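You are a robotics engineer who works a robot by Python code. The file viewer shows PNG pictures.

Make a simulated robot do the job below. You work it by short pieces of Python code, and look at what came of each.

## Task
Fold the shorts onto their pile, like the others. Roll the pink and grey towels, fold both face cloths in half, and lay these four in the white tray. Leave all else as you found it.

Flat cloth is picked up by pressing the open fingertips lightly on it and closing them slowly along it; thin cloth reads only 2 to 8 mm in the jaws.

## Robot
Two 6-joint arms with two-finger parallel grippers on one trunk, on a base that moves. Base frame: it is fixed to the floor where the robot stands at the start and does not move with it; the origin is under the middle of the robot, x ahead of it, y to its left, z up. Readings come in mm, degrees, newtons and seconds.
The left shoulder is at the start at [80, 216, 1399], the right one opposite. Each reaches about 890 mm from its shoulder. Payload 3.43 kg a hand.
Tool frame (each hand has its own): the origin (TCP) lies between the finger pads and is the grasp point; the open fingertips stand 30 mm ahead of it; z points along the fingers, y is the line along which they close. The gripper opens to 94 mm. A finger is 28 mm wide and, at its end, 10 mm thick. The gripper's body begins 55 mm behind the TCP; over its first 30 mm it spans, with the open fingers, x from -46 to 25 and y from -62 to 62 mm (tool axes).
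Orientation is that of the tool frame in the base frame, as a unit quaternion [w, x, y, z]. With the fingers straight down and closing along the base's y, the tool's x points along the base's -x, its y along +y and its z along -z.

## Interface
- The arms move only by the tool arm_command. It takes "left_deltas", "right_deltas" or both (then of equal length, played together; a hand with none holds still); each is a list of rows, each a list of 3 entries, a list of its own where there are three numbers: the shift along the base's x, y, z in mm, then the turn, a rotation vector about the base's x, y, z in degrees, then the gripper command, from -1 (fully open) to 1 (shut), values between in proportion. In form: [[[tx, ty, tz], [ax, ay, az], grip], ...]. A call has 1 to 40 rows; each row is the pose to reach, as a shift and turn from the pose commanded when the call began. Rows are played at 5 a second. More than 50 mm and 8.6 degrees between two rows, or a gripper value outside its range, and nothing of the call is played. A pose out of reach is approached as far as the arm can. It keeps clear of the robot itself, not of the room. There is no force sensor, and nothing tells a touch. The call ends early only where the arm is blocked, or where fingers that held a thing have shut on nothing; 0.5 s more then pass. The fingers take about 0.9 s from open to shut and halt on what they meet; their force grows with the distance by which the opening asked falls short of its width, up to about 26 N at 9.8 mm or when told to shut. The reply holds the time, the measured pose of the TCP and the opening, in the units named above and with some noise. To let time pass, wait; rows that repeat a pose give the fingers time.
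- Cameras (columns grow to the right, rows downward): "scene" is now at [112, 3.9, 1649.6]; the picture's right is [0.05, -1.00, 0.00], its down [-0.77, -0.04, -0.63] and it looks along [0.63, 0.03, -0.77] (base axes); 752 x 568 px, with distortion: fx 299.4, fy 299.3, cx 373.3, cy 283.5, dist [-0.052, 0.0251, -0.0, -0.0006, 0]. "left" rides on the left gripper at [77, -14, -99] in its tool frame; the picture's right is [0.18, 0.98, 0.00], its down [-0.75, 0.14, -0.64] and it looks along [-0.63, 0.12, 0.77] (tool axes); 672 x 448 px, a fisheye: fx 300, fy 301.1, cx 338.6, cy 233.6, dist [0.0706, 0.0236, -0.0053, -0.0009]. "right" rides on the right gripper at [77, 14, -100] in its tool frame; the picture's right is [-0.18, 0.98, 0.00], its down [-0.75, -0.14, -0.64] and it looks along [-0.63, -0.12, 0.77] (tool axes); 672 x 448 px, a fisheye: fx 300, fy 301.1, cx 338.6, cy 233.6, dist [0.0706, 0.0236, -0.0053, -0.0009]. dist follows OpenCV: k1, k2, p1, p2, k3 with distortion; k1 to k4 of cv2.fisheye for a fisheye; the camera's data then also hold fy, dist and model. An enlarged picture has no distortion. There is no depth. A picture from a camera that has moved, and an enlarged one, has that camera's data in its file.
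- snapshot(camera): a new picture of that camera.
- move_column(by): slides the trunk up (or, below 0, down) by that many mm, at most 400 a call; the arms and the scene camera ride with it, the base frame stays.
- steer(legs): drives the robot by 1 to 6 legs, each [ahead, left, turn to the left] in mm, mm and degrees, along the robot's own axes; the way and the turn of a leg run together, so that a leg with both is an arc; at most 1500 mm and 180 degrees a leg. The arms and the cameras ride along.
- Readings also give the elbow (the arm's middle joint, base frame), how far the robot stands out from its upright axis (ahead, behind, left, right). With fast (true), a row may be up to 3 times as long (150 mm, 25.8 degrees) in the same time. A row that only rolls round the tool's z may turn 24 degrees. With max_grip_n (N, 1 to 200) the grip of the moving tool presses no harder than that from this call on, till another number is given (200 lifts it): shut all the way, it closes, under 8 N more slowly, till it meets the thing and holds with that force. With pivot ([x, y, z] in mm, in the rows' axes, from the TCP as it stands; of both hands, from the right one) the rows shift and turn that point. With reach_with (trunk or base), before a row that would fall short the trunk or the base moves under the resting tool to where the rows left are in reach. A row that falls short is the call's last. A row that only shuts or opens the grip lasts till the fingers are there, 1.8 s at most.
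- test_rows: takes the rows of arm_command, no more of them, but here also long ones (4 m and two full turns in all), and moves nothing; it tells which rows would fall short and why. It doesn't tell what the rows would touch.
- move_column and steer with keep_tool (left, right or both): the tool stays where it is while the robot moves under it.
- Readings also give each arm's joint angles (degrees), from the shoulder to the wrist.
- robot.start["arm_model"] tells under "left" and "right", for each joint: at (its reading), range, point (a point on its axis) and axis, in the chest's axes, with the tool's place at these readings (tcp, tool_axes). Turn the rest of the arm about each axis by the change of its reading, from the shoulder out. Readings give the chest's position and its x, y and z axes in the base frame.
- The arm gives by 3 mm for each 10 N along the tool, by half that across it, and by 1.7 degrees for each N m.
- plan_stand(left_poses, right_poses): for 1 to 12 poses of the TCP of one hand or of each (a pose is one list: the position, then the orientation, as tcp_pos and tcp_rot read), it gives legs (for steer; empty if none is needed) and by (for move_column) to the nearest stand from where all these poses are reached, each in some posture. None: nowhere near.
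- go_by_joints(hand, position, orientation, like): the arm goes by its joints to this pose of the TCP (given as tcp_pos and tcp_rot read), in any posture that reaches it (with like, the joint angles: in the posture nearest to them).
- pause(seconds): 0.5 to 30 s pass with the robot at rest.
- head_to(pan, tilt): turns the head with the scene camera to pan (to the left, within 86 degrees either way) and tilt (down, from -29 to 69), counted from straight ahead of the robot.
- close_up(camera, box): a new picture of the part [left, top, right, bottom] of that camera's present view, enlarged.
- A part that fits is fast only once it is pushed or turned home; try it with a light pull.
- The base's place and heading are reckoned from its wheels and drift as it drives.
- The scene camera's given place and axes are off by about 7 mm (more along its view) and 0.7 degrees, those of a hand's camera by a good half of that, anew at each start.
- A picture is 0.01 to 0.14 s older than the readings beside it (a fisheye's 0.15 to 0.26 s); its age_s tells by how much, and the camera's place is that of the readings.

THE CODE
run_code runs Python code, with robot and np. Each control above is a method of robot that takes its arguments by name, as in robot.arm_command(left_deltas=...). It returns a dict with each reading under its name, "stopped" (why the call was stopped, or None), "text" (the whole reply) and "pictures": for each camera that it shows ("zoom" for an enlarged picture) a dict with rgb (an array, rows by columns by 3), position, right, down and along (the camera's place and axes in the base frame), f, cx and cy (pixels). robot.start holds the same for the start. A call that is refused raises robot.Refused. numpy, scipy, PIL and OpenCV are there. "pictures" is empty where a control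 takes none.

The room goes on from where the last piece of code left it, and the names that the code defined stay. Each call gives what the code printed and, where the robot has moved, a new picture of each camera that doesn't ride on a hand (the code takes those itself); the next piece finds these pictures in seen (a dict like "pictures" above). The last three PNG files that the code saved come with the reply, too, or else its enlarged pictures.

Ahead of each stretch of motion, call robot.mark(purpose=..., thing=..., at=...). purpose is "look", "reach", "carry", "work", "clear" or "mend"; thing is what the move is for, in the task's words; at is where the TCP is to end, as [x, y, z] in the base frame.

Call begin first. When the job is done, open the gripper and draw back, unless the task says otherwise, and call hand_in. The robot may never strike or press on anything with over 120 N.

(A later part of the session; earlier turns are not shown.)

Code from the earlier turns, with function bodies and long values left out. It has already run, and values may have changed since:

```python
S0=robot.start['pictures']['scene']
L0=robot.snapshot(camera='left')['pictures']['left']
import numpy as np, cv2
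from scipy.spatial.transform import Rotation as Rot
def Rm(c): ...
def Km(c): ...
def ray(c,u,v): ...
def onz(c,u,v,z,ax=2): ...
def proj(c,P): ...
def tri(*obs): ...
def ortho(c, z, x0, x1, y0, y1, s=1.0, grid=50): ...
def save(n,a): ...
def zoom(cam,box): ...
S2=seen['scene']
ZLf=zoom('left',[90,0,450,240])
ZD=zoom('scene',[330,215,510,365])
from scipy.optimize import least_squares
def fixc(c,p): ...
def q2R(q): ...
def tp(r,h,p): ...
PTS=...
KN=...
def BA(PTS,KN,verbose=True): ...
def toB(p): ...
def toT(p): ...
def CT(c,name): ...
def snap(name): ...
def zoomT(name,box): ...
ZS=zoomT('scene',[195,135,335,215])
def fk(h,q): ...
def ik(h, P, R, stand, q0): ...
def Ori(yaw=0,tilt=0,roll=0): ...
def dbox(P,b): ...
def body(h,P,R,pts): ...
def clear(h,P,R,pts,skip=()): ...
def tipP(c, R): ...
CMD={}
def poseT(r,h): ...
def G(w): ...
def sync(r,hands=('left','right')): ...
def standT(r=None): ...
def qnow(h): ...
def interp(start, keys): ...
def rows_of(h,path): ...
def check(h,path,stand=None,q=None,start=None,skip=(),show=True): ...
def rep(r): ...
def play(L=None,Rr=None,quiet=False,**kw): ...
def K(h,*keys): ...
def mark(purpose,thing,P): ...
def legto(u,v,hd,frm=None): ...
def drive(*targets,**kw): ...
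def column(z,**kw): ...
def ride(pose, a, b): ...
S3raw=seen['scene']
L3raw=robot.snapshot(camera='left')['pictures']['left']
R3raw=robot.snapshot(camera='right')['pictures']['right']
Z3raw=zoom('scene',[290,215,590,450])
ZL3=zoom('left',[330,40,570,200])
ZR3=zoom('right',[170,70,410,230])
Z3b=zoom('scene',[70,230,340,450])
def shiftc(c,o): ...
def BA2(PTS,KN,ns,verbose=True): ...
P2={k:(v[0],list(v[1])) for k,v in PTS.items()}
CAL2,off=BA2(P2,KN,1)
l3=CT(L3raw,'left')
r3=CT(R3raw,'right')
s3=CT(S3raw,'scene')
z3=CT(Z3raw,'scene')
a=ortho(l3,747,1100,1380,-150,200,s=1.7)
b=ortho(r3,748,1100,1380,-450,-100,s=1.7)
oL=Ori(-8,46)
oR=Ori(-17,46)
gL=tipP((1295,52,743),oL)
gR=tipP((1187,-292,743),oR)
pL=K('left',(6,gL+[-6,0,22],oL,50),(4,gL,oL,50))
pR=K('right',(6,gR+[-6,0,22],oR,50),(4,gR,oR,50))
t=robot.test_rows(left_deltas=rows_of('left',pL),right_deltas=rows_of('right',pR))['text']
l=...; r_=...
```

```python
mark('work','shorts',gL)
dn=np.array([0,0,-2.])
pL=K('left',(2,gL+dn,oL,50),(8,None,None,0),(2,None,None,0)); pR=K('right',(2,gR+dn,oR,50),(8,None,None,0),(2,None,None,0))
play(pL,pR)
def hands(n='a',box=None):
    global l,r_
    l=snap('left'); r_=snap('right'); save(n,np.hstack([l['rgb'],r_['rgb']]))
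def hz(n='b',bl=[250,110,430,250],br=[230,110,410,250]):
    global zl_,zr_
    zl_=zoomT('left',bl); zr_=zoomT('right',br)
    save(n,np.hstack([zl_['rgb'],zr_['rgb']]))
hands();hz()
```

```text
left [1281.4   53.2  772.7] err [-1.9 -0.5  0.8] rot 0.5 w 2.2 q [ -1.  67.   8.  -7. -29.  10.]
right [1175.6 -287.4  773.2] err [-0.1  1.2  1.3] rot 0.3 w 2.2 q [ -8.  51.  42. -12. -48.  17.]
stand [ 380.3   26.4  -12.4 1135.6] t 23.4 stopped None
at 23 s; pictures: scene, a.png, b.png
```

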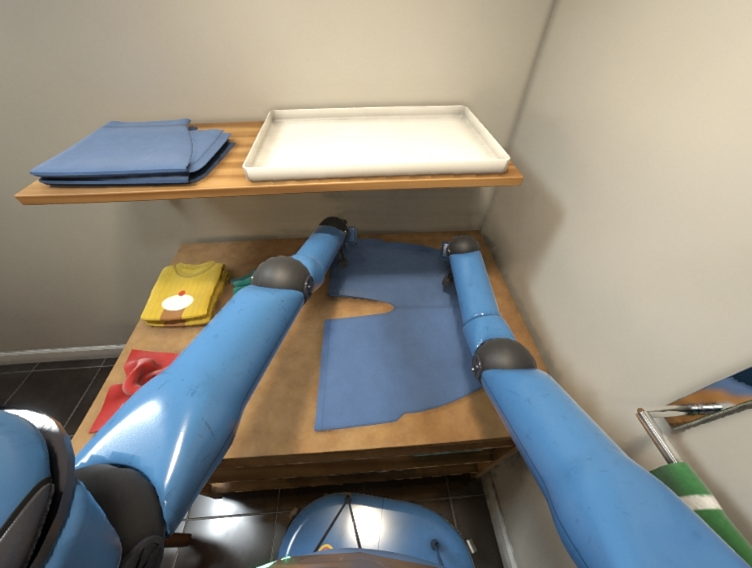

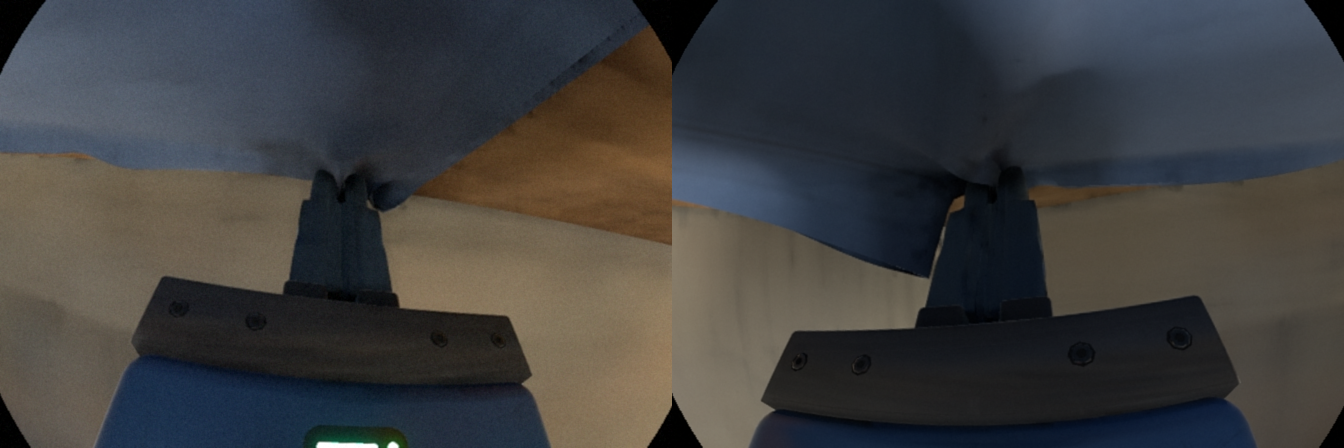

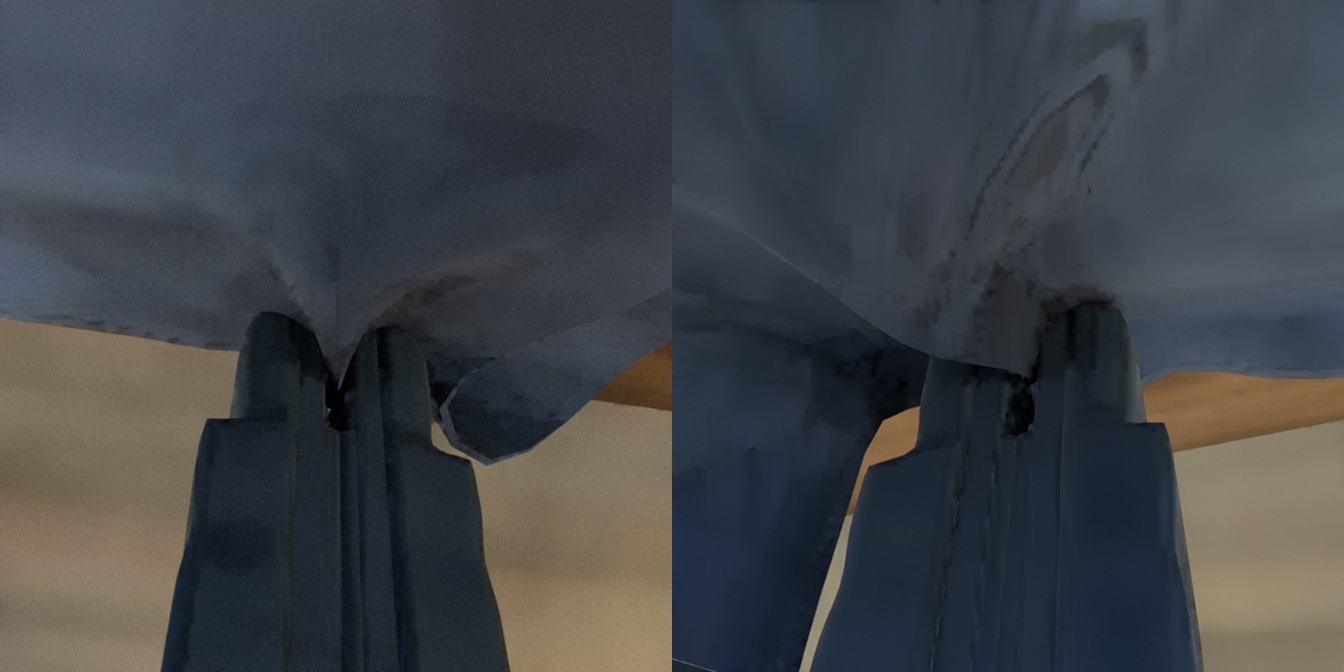

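```python
oL2=Ori(-4,54); oR2=Ori(-8,54)
pL=K('left',(3,tipP((1270,53,775),Ori(-8,47)),Ori(-8,47),0),(8,tipP((1115,61,885),oL2),oL2,0))
pR=K('right',(3,tipP((1174,-291,770),Ori(-16,47)),Ori(-16,47),0),(8,tipP((1100,-284,855),oR2),oR2,0))
check('left',pL);check('right',pR)
mark('work','shorts',pL[-1][0]); play(pL,pR)
hands()
```

```text
left 11 rows step 31 1.0 short [(0, 1013), (1, 982), (2, 87), (3, 85), (4, 84), (5, 82)] 
  q end [ -6.  29. 107. 164.  83. 172.] min [-6. 29.  2.  1. 54.  5.] max [  0. 110. 107. 164. 115. 172.] dq 150.0 
  near [((39, 0), ('cam', 'table')), ((39, 10), ('upper', 'table'))]
right 11 rows step 17 1.3 short [] 
  q end [ -6.  33.  92.  -1. -71.   1.] min [ -8.  33.  46. -12. -71.   1.] max [ -6.  50.  92.  -1. -50.  16.] dq 5.0 
  near [((38, 0), ('cam', 'table'))]
left [1098.9   62.9  913.1] err [-0.1  0.8 -0.9] rot 0.2 w 2.2 q [ -6.  28. 107. -12. -83.  10.]
right [1084.4 -281.2  883.5] err [ 0.3  0.6 -0.5] rot 0.3 w 2.2 q [ -6.  33.  92.  -2. -71.   2.]
stand [ 380.9   26.2  -12.4 1135.5] t 26.2 stopped None
at 27 s; pictures: scene, a.png
```

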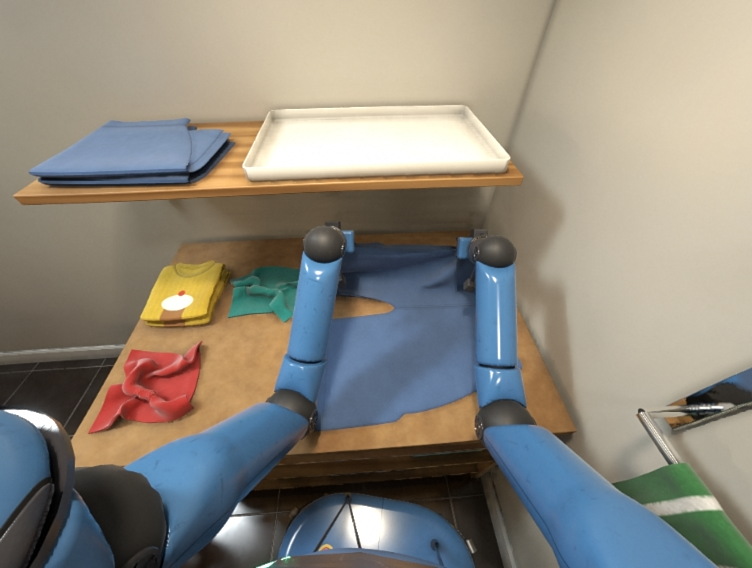

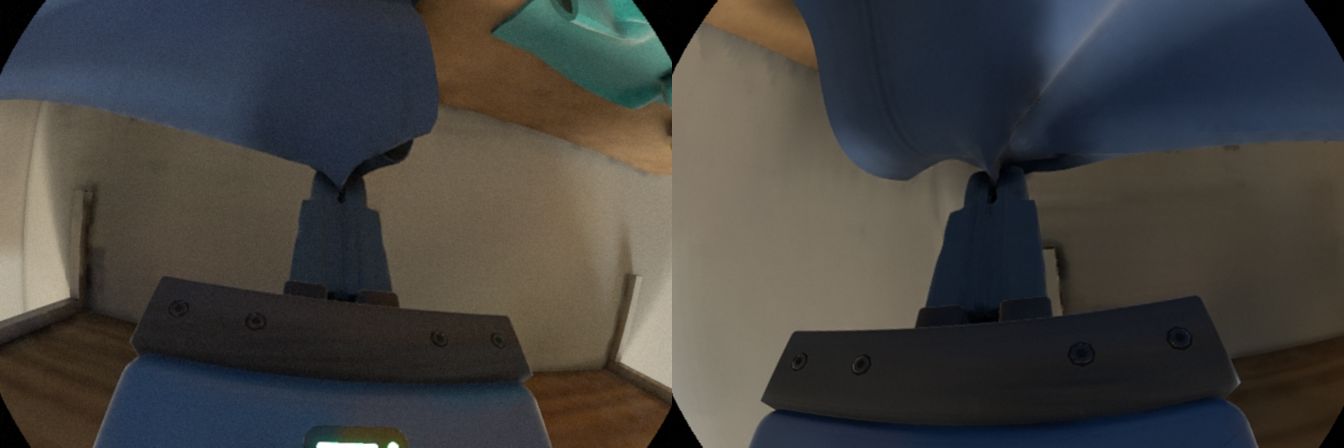

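```python
mark('work','shorts',CMD['left'][0]+[-215,10,0])
drive((165,36,-12.4))
hands()
save('b',zoomT('scene',[280,200,560,410]))
```

```text
left [891.9  70.6 912.7] err [0. 0. 0.] rot 0.0 w 2.2 q [ -6.  28. 107. -12. -83.  10.]
right [ 876.4 -273.2  882.8] err [0. 0. 0.] rot 0.0 w 2.2 q [ -6.  33.  92.  -2. -71.   2.]
stand [ 173.7   35.7  -12.6 1135.5] t 29.6 stopped None
at 30 s; pictures: scene, a.png, b.png
```

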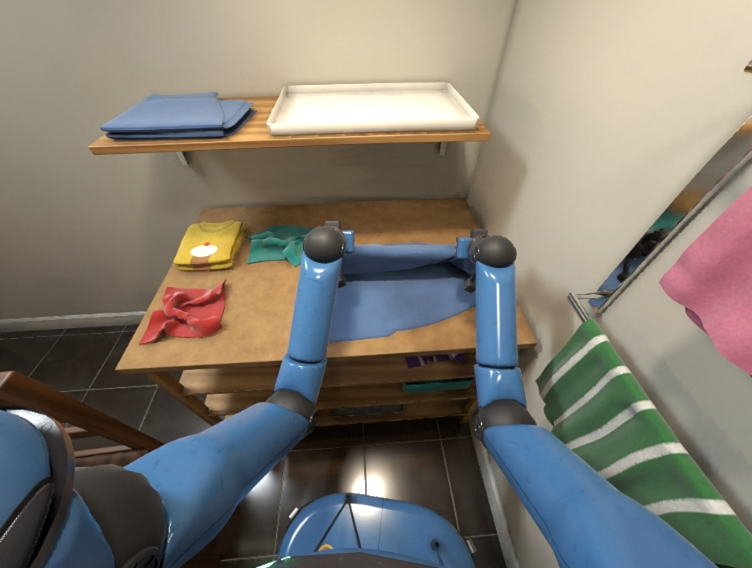

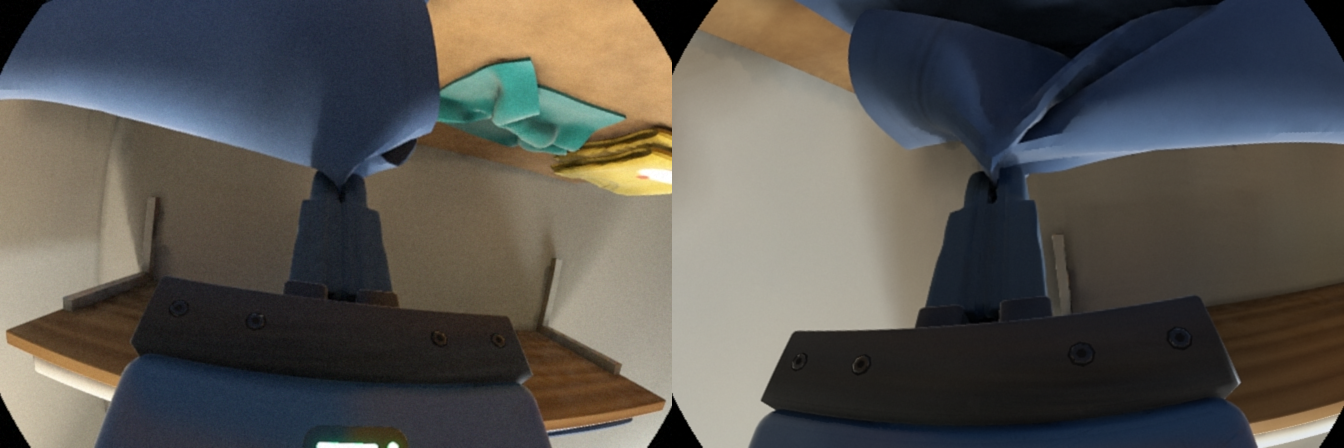

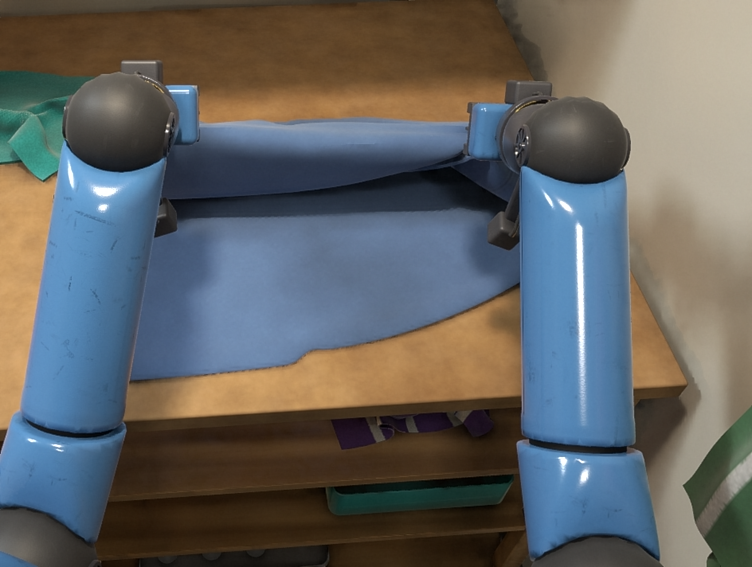

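```python
_ik=ik
def ik(h,P,R,stand,q0):
    q0=np.array(q0,float); q0[2]=max(q0[2],25)
    return _ik(h,P,R,stand,q0)
z4=zoomT('scene',[280,200,560,410])
save('o',ortho(z4,746,620,1120,-450,200,s=1.4))
oL3=Ori(-6,88); oR3=Ori(-3,80)
pL=K('left',(5,tipP((810,74,850),Ori(-5,71)),Ori(-5,71),0),(5,tipP((742,77,790),oL3),oL3,0))
pR=K('right',(5,tipP((858,-276,845),Ori(-5,67)),Ori(-5,67),0),(5,tipP((832,-276,826),oR3),oR3,0))
check('left',pL);check('right',pR)
print(robot.test_rows(left_deltas=rows_of('left',pL),right_deltas=rows_of('right',pR))['text'])
```

```text
left 10 rows step 24 3.5 short [] 
  q end [-19. -17. 120. -61. -29.  59.] min [-19. -17. 113. -61. -80.  11.] max [ -7.  23. 126. -13. -29.  59.] dq 14.0 
  near [((28, 7), ('cam', 'table'))]
right 10 rows step 9 2.7 short [] 
  q end [ -2.  10. 104.  13. -35. -12.] min [ -6.  10.  94.  -1. -69. -12.] max [ -2.  31. 104.  13. -35.   1.] dq 5.0 
  near [((18, 9), ('cam', 'table')), ((35, 9), ('fore', 'rail2'))]
every row is in reach
at 30 s; pictures: scene, o.png
```

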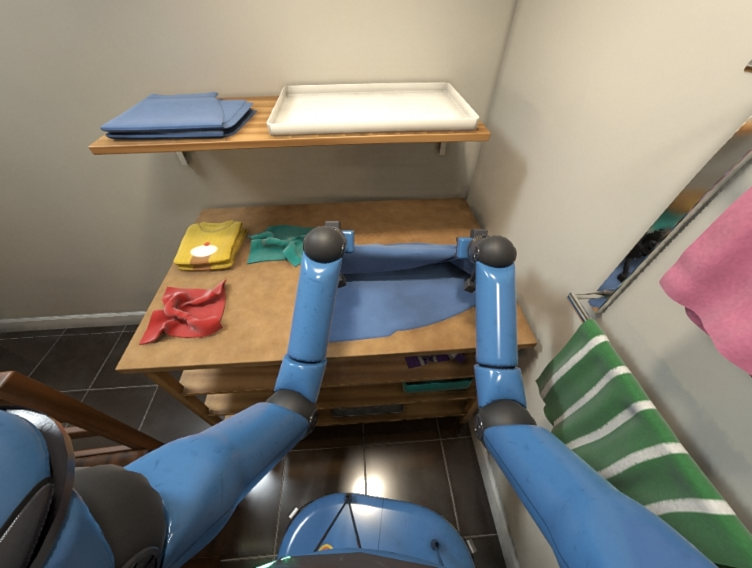

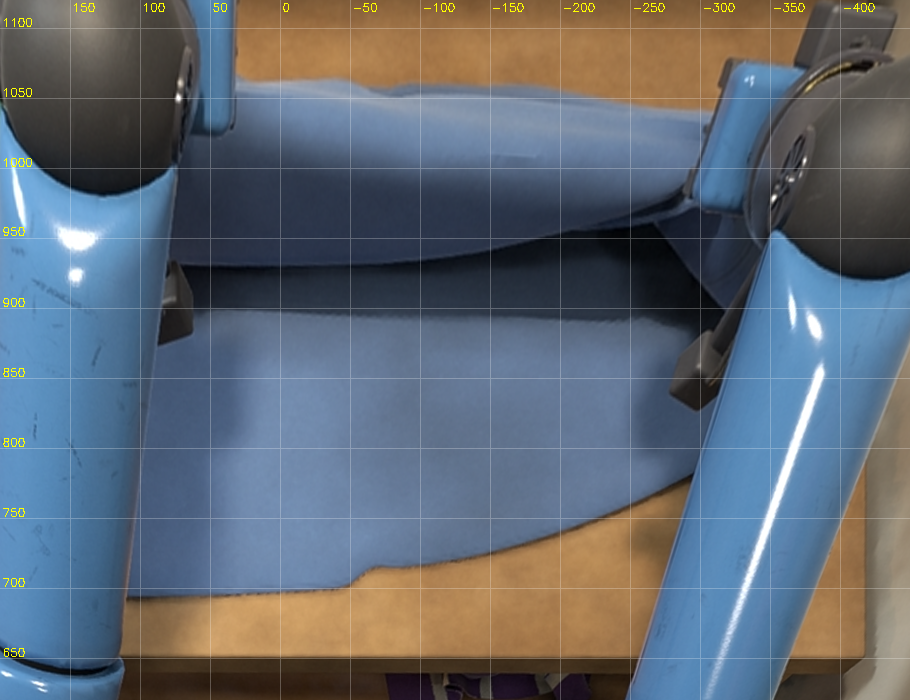

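```python
mark('work','shorts',pL[-1][0]); play(pL,pR)
hands()
z4=zoomT('scene',[280,220,560,430]); save('b',z4)
```

```text
left [711.5  78.3 805.9] err [-1.2 -1.8  0.9] rot 0.8 w 2.2 q [-19. -17. 120. -62. -28.  59.]
right [ 803.2 -273.   845.1] err [-1.8  1.5  0.1] rot 0.2 w 2.2 q [ -2.  10. 104.  13. -35. -12.]
stand [ 172.9   35.9  -12.6 1135.5] t 32.7 stopped None
at 33 s; pictures: scene, a.png, b.png
```

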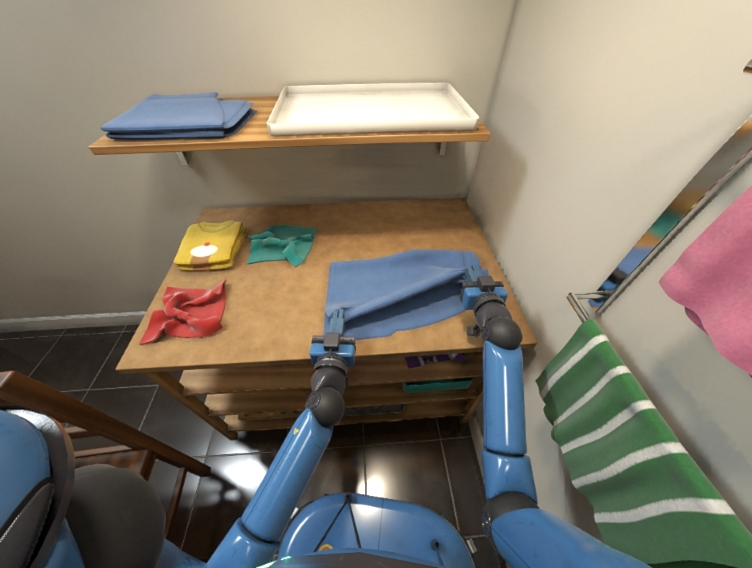

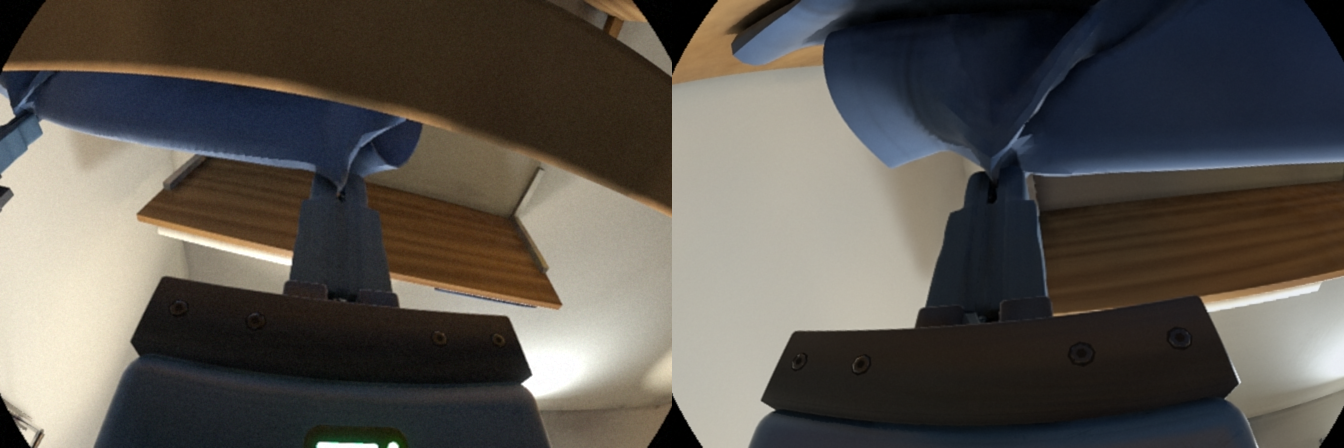

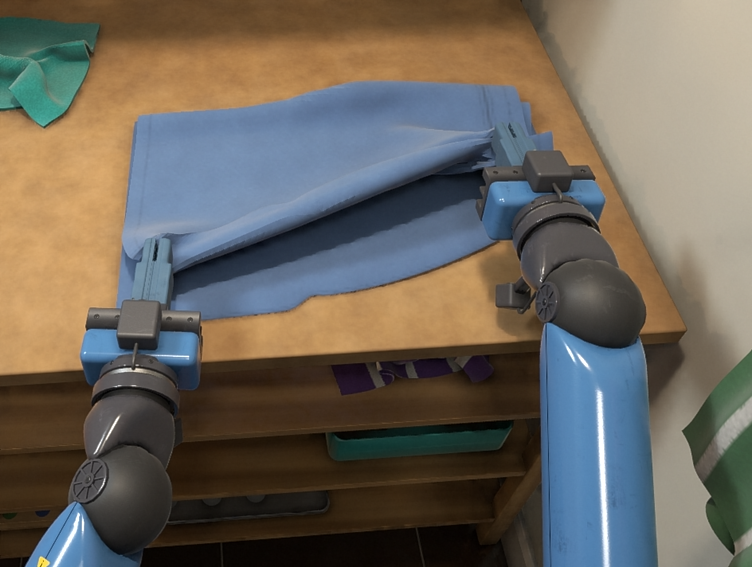

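```python
save('o',ortho(z4,752,620,1120,-450,200,s=1.4))
save('a',zoomT('scene',[310,245,400,345]))
save('b',zoomT('scene',[420,235,520,320]))
```

```text
at 33 s; pictures: o.png, a.png, b.png
```

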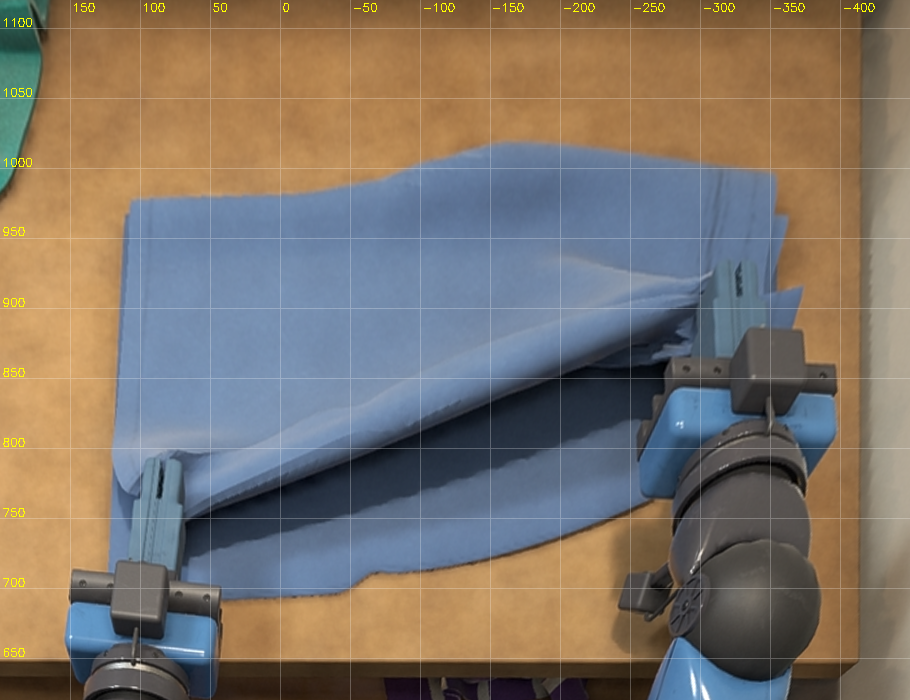

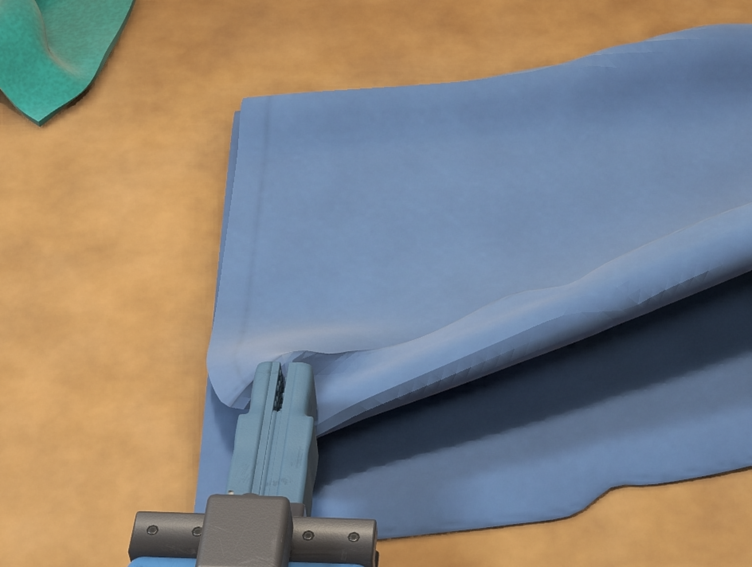

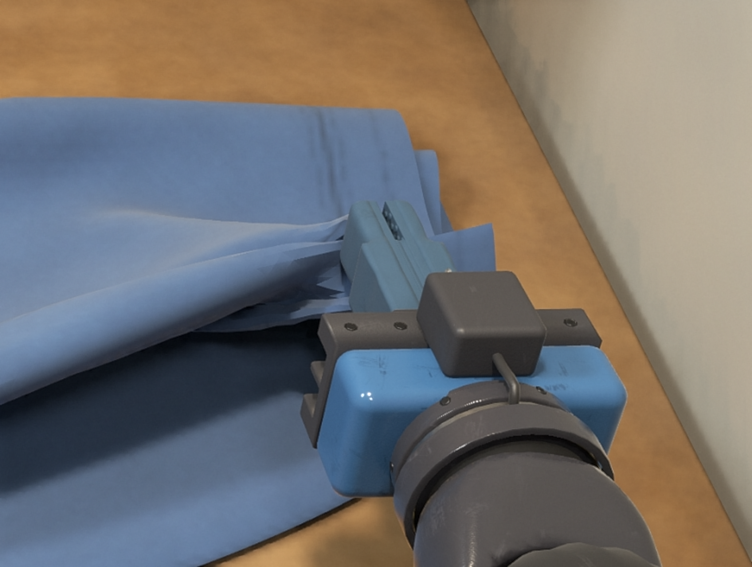

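```python
PL,PR=CMD['left'][0].copy(),CMD['right'][0].copy()
mark('work','shorts',PL+[-9,0,-8])
play(K('left',(3,PL+[-11,0,-8],None,0)),K('right',(3,PR+[-11,-4,0],None,0)),quiet=True)
pL=K('left',(2,PL+[-13,0,-8],None,40),(3,PL+[-22,0,-6],None,44),(5,PL+[-85,10,25],Ori(-10,76),50))
pR=K('right',(2,PR+[-13,-4,0],None,40),(3,PR+[-22,-4,0],None,44),(5,PR+[-95,10,15],Ori(-3,70),50))
check('left',pL);check('right',pR)
mark('clear','shorts',pL[-1][0]); play(pL,pR)
z4=zoomT('scene',[280,220,560,430]); save('b',z4); save('o',ortho(z4,752,620,1120,-450,200,s=1.4))
```

```text
left 10 rows step 20 2.5 short [] 
  q end [-25. -28. 140. -40. -45.  38.] min [-25. -28. 120. -67. -45.  38.] max [-20. -19. 140. -40. -29.  65.] dq 7.0 
  near [((33, 0), ('body', 'table'))]
right 10 rows step 22 2.0 short [] 
  q end [ -1.   1. 125.   9. -56.  -8.] min [ -2.   1. 106.   9. -56. -13.] max [ -1.   9. 125.  14. -35.  -8.] dq 5.0 
  near [((18, 0), ('cam', 'table')), ((23, 8), ('body', 'rail2')), ((31, 0), ('fore', 'rail2'))]
left [626.4  90.  830.7] err [-1.2 -0.1  0.7] rot 0.3 w 49.0 q [-26. -28. 140. -41. -45.  39.]
right [ 708.6 -264.4  860.9] err [-1.3  0.2  0.9] rot 0.2 w 49.9 q [ -1.   0. 126.   9. -57.  -8.]
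stand [ 172.6   36.   -12.6 1135.5] t 36.7 stopped None
at 37 s; pictures: scene, b.png, o.png
```

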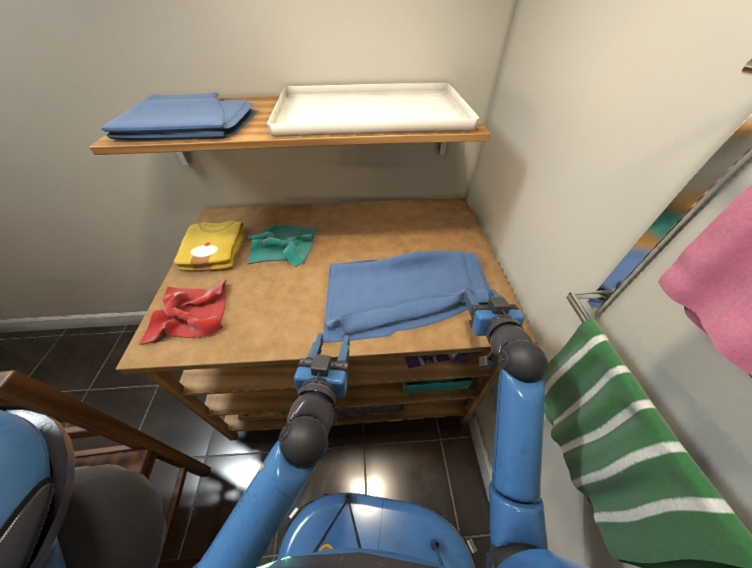

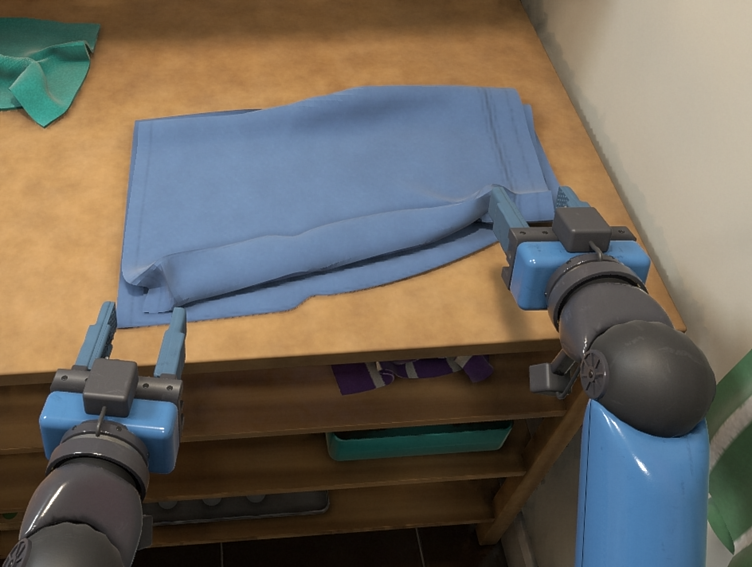

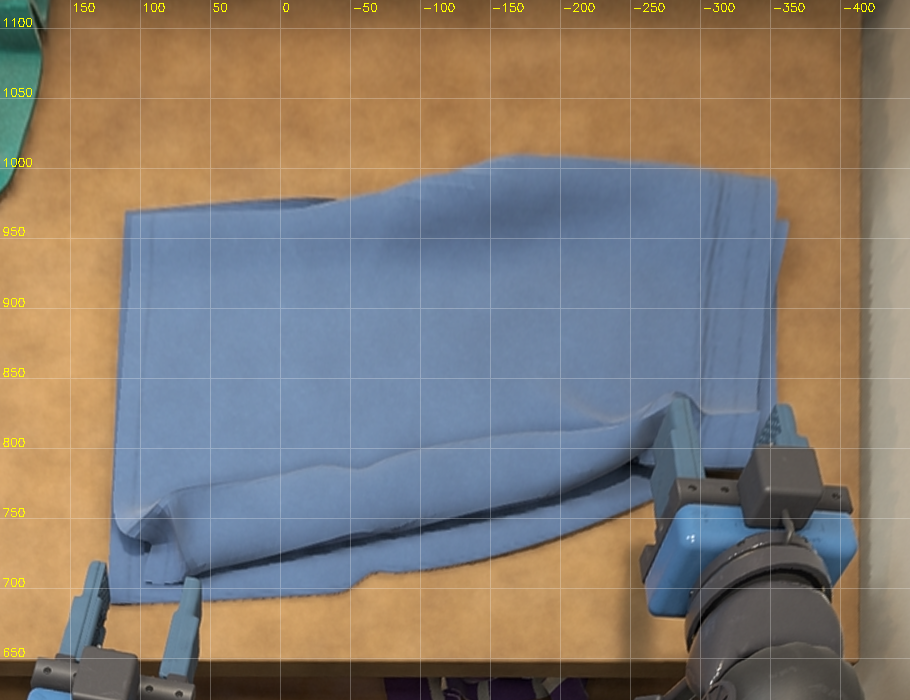

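```python
za=zoomT('scene',[318,290,388,345]); save('a',za)
zb=zoomT('scene',[425,270,505,330]); save('b',zb)
hands('c')
```

```text
at 37 s; pictures: a.png, b.png, c.png
```

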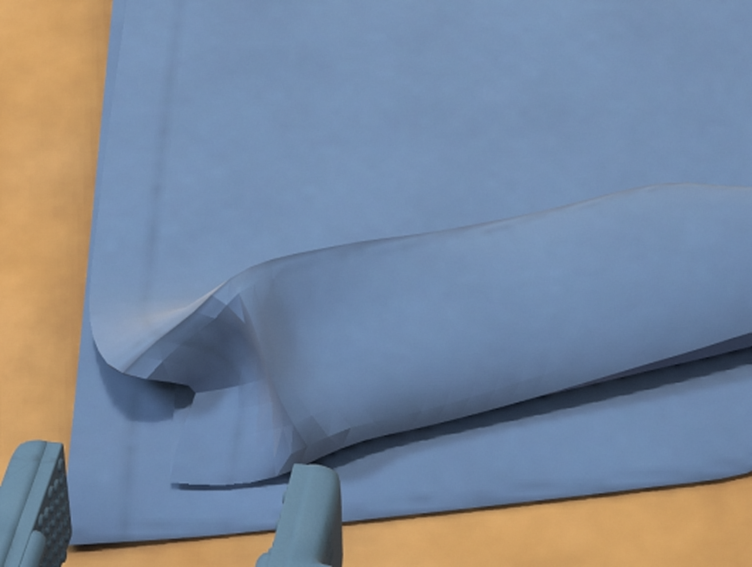

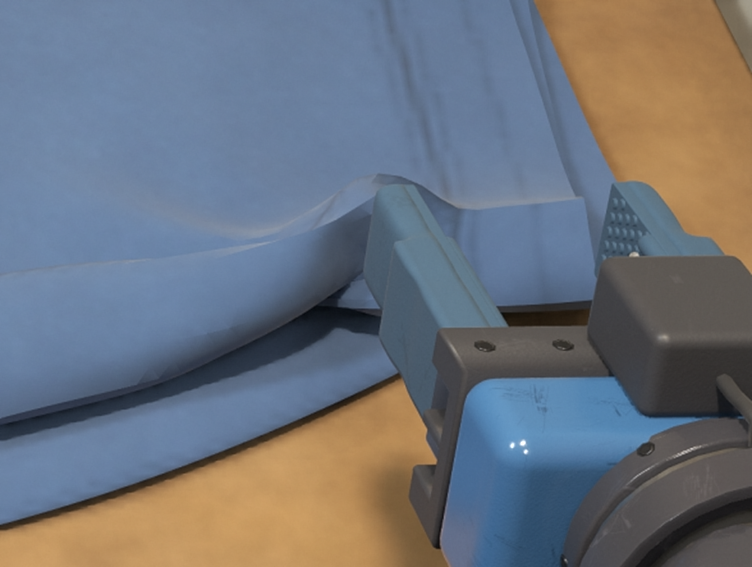

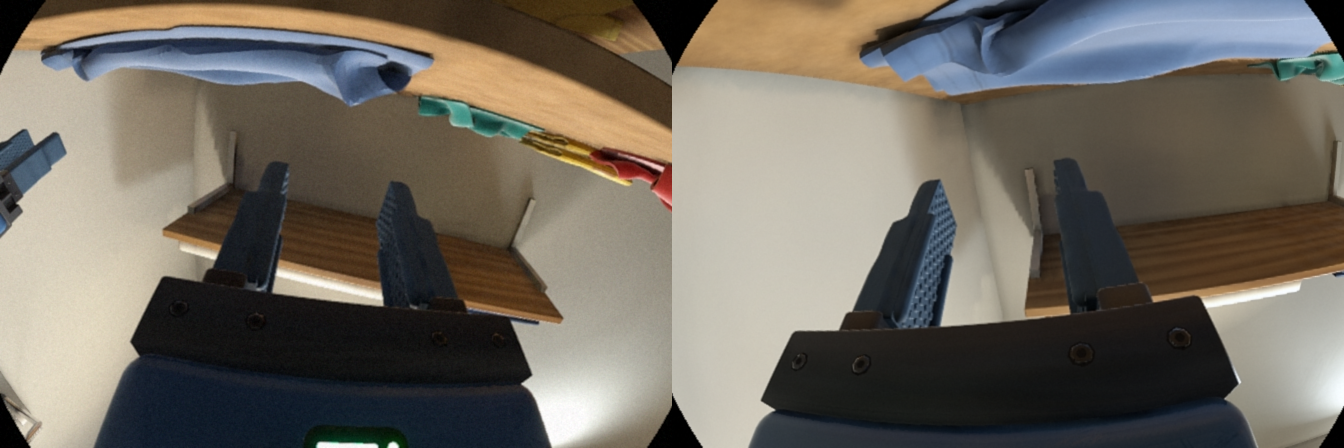

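```python
zl1=zoomT('left',[290,10,450,130]); save('a',zl1)
zl2=zoomT('left',[30,10,230,120]); save('b',zl2)
zr1=zoomT('right',[180,0,380,120]); save('c',zr1)
```

```text
at 37 s; pictures: a.png, b.png, c.png
```

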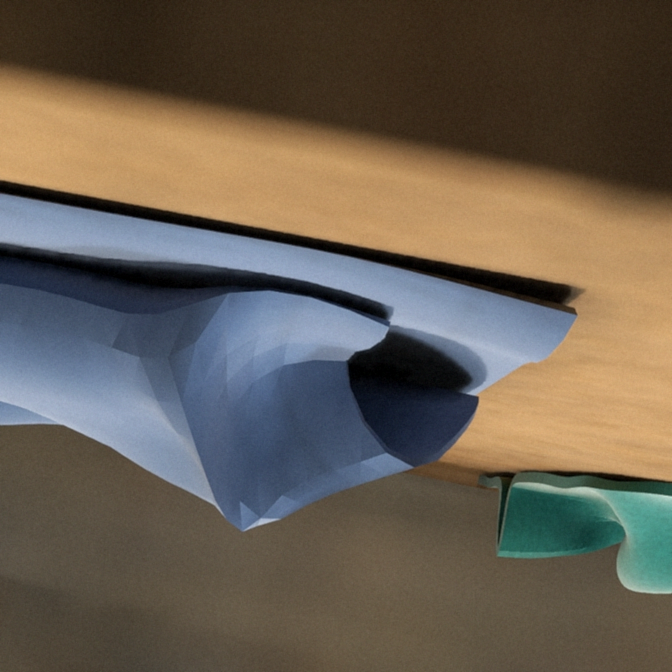

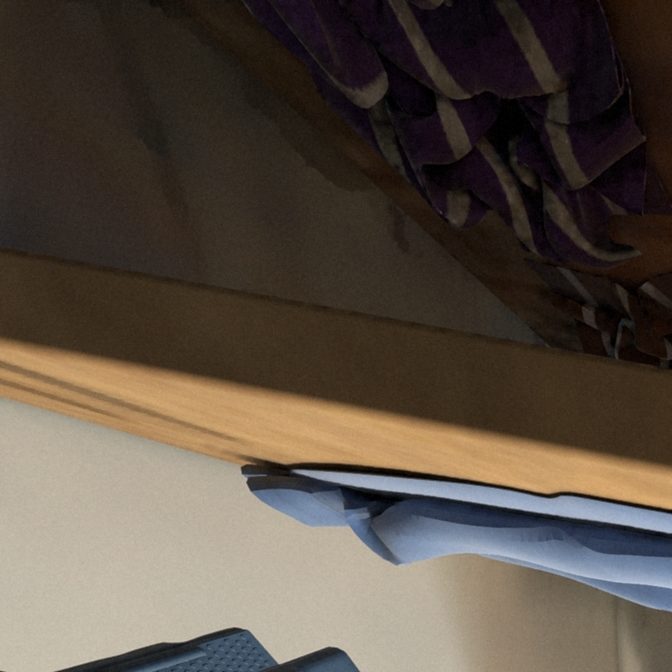

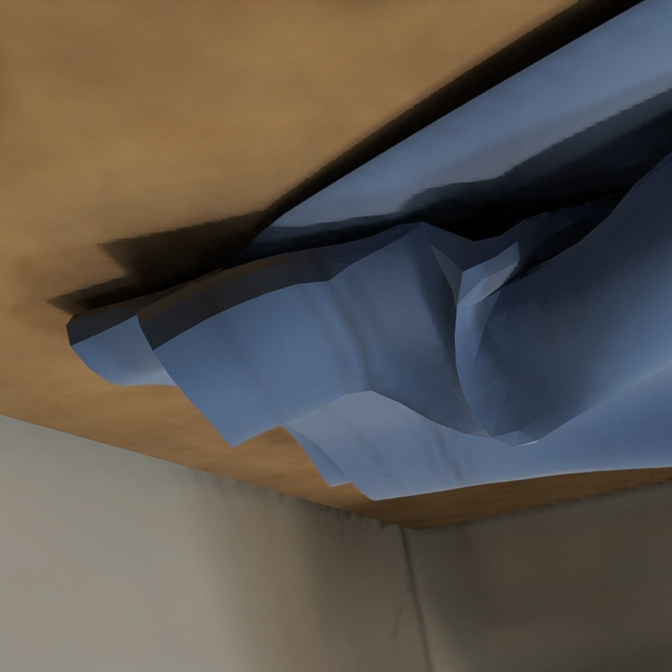

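```python
print('top hem corner',tri((za,173,485),(zl1,390,322)))
print('crest',tri((za,238,292),(zl1,245,530)))
print('lower hem corner',tri((za,70,545),(zl1,577,315)))
print('edge',tri((za,292,470),(zl1,228,293)))
print('knee',tri((za,310,425),(zl1,160,360)))
print('hem in',tri((za,192,392),(zl1,350,362)))
print('R crest',tri((zb,378,178),(zr1,530,443)))
print('R waist crest',tri((zb,582,198),(zr1,235,445)))
print('R waist corner',tri((zb,594,300),(zr1,138,315)))
zl3=zoomT('left',[120,5,360,125]); save('a',zl3.copy()['rgb'][::-1,::-1].copy())
zr3=zoomT('right',[280,0,600,110]); save('b',zr3['rgb'][::-1,::-1].copy())
zs3=zoomT('scene',[360,270,470,345]); save('c',zs3)
```

```text
top hem corner (array([707.8,  96.7, 746. ]), [0.6, 0.6])
crest (array([740.1,  77.7, 780.2]), [0.8, 0.8])
lower hem corner (array([694.7, 122.3, 742.7]), [0.3, 0.3])
edge (array([710.4,  69. , 745.7]), [1.0, 1.0])
knee (array([715.3,  61.3, 756.6]), [1.5, 1.5])
hem in (array([732.3,  91.6, 749.6]), [1.0, 1.0])
R crest (array([ 809.4, -263.9,  785.8]), [1.5, 1.5])
R waist crest (array([ 808.9, -332. ,  772.2]), [1.1, 1.1])
R waist corner (array([ 786.4, -334.8,  750.9]), [1.6, 1.6])
at 37 s; pictures: a.png, b.png, c.png
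```

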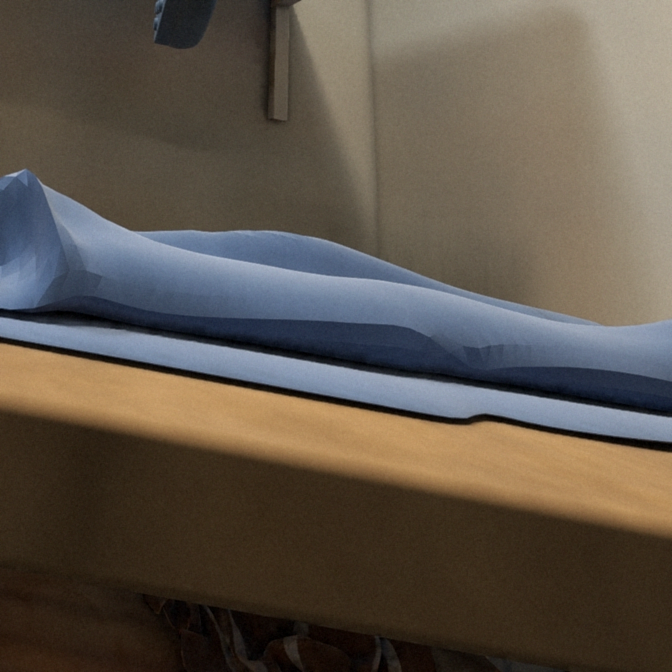

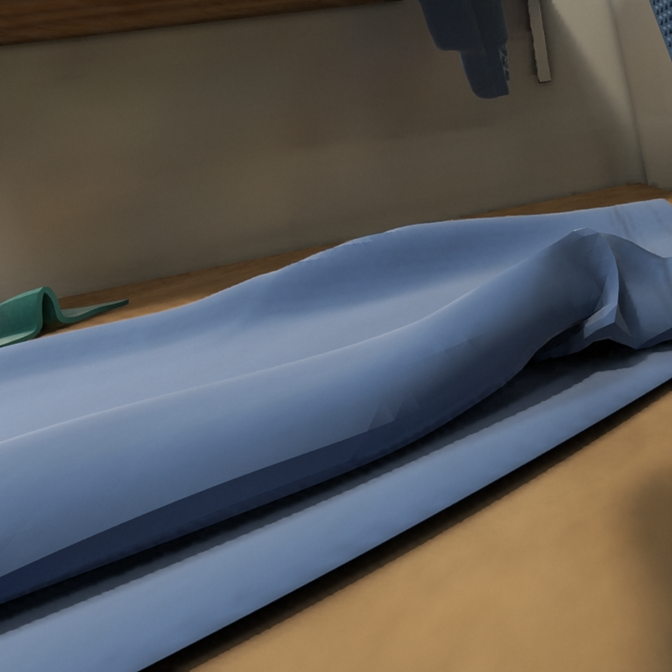

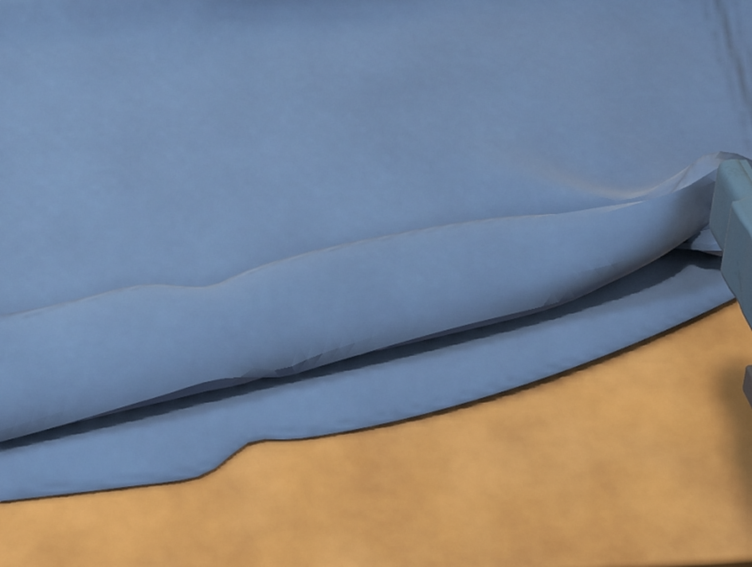

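```python
zp=zoomT('scene',[90,80,270,160]); save('a',zp)
ZSn=ZS
print(standT())
for n,(u,v) in dict(tFR=(536,343),tBR=(465,199),tFL=(116,370),tBL=(203,209)).items(): print(n,onz(CT(seen['scene'],'scene') if 'scene' in seen else snap('scene'),u,v,740))
```

```text
(np.float64(172.60385755613285), np.float64(35.954948988174074), -12.6, np.float64(1135.4999999999998))
tFR [ 653.9 -417.7  740. ]
tBR [1322.7 -423.   740. ]
tFL [654.7 618.5 740. ]
tBL [1331.   617.4  740. ]
at 37 s; pictures: a.png
```

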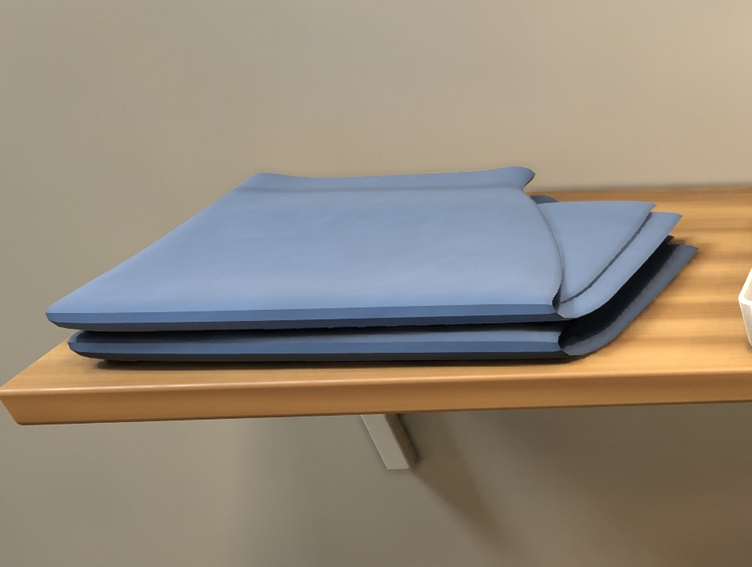

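```python
zs0=CT(Z0_0,'scene')
def sh(c,du,dv=0):
    c=dict(c); c['position']=c['position']+[du,dv,0]; return c
zp2=sh(zp,3)
for n,a,b,c in (('foldL',(66,366),(46,316),(31,172)),('waistL',(207,160),(258,173),(111,122)),('waistR',(493,158),(535,173),(191,120)),('foldR',(545,360),(555,313),(187,176)),('hemA',(622,204),(656,203),(226,131)),('hemB',(650,217),(682,214),(231,135)),('hemC',(667,250),(699,248),(236,143)),('shelfFL',(19,438),(-3,392),(14,197))):
    print(n,tri((zs0,*a),(zp2,*b)),tri((zs0,*a),(zp2,*b),(sh(s3,4.3,-1.7),*c)))
```

```text
foldL (array([1047.2,  593.4, 1142.9]), [1.6, 1.6]) (array([1055.2,  598.4, 1139.8]), [2.4, 1.3, 1.2])
waistL (array([1319.4,  598.5, 1138.9]), [3.2, 3.2]) (array([1323.8,  600.8, 1136.6]), [3.1, 3.5, 1.5])
waistR (array([1310.9,  405.4, 1138.4]), [1.7, 1.7]) (array([1317.4,  407.3, 1136.2]), [2.2, 1.4, 0.9])
foldR (array([1044. ,  320.7, 1139.2]), [1.1, 1.1]) (array([1033.8,  317.2, 1140.6]), [3.8, 2.7, 5.9])
hemA (array([1238.4,  306.6, 1138.4]), [1.7, 1.7]) (array([1256.4,  310.3, 1131. ]), [3.0, 2.6, 3.2])
hemB (array([1225.7,  287.6, 1135.3]), [1.3, 1.3]) (array([1227.2,  288. , 1133.4]), [1.6, 2.0, 2.5])
hemC (array([1215.9,  279.5, 1117.7]), [1.1, 1.1]) (array([1218.7,  280. , 1116.3]), [1.3, 1.1, 0.7])
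shelfFL (array([1022.9,  626.4, 1112.8]), [1.8, 1.8]) (array([1021.4,  625.4, 1112.9]), [1.6, 2.2, 1.3])
at 37 s; pictures: none, as the robot has not moved
```

```python
zlf=CT(ZLf,'left'); l0=CT(L0,'left'); s0=CT(S0,'scene'); s2=CT(S2,'scene')
print('dining leg',[onz(zlf,u,v,0) for u,v in ((607,158),(628,163),(606,135))])
print('chair leg',[onz(zlf,u,v,0) for u,v in ((623,335),(630,322))], onz(snap('scene'),208,470,0))
print('chair top',tri((s0,136,340),(l0,655,262),(s2,161,336)))
print('dining corner',[onz(s2,201,428,z) for z in (720,750)],[onz(s2,196,455,z) for z in (720,750)])
save('a',zoomT('scene',[0,330,330,568]))
save('b',L0)
```

```text
dining leg [array([307.5, 557.8,   0. ]), array([310.8, 598.5,   0. ]), array([278.9, 548.1,   0. ])]
chair leg [array([588.9, 673. ,   0. ]), array([562. , 681.1,   0. ])] [580.2 681.6   0. ]
chair top (array([557. , 647.8, 913.2]), [6.6, 12.7, 6.4])
dining corner [array([369.5, 529.9, 720. ]), array([361.6, 513.2, 750. ])] [array([297.6, 513.9, 720. ]), array([292. , 497.7, 750. ])]
at 37 s; pictures: a.png, b.png
```

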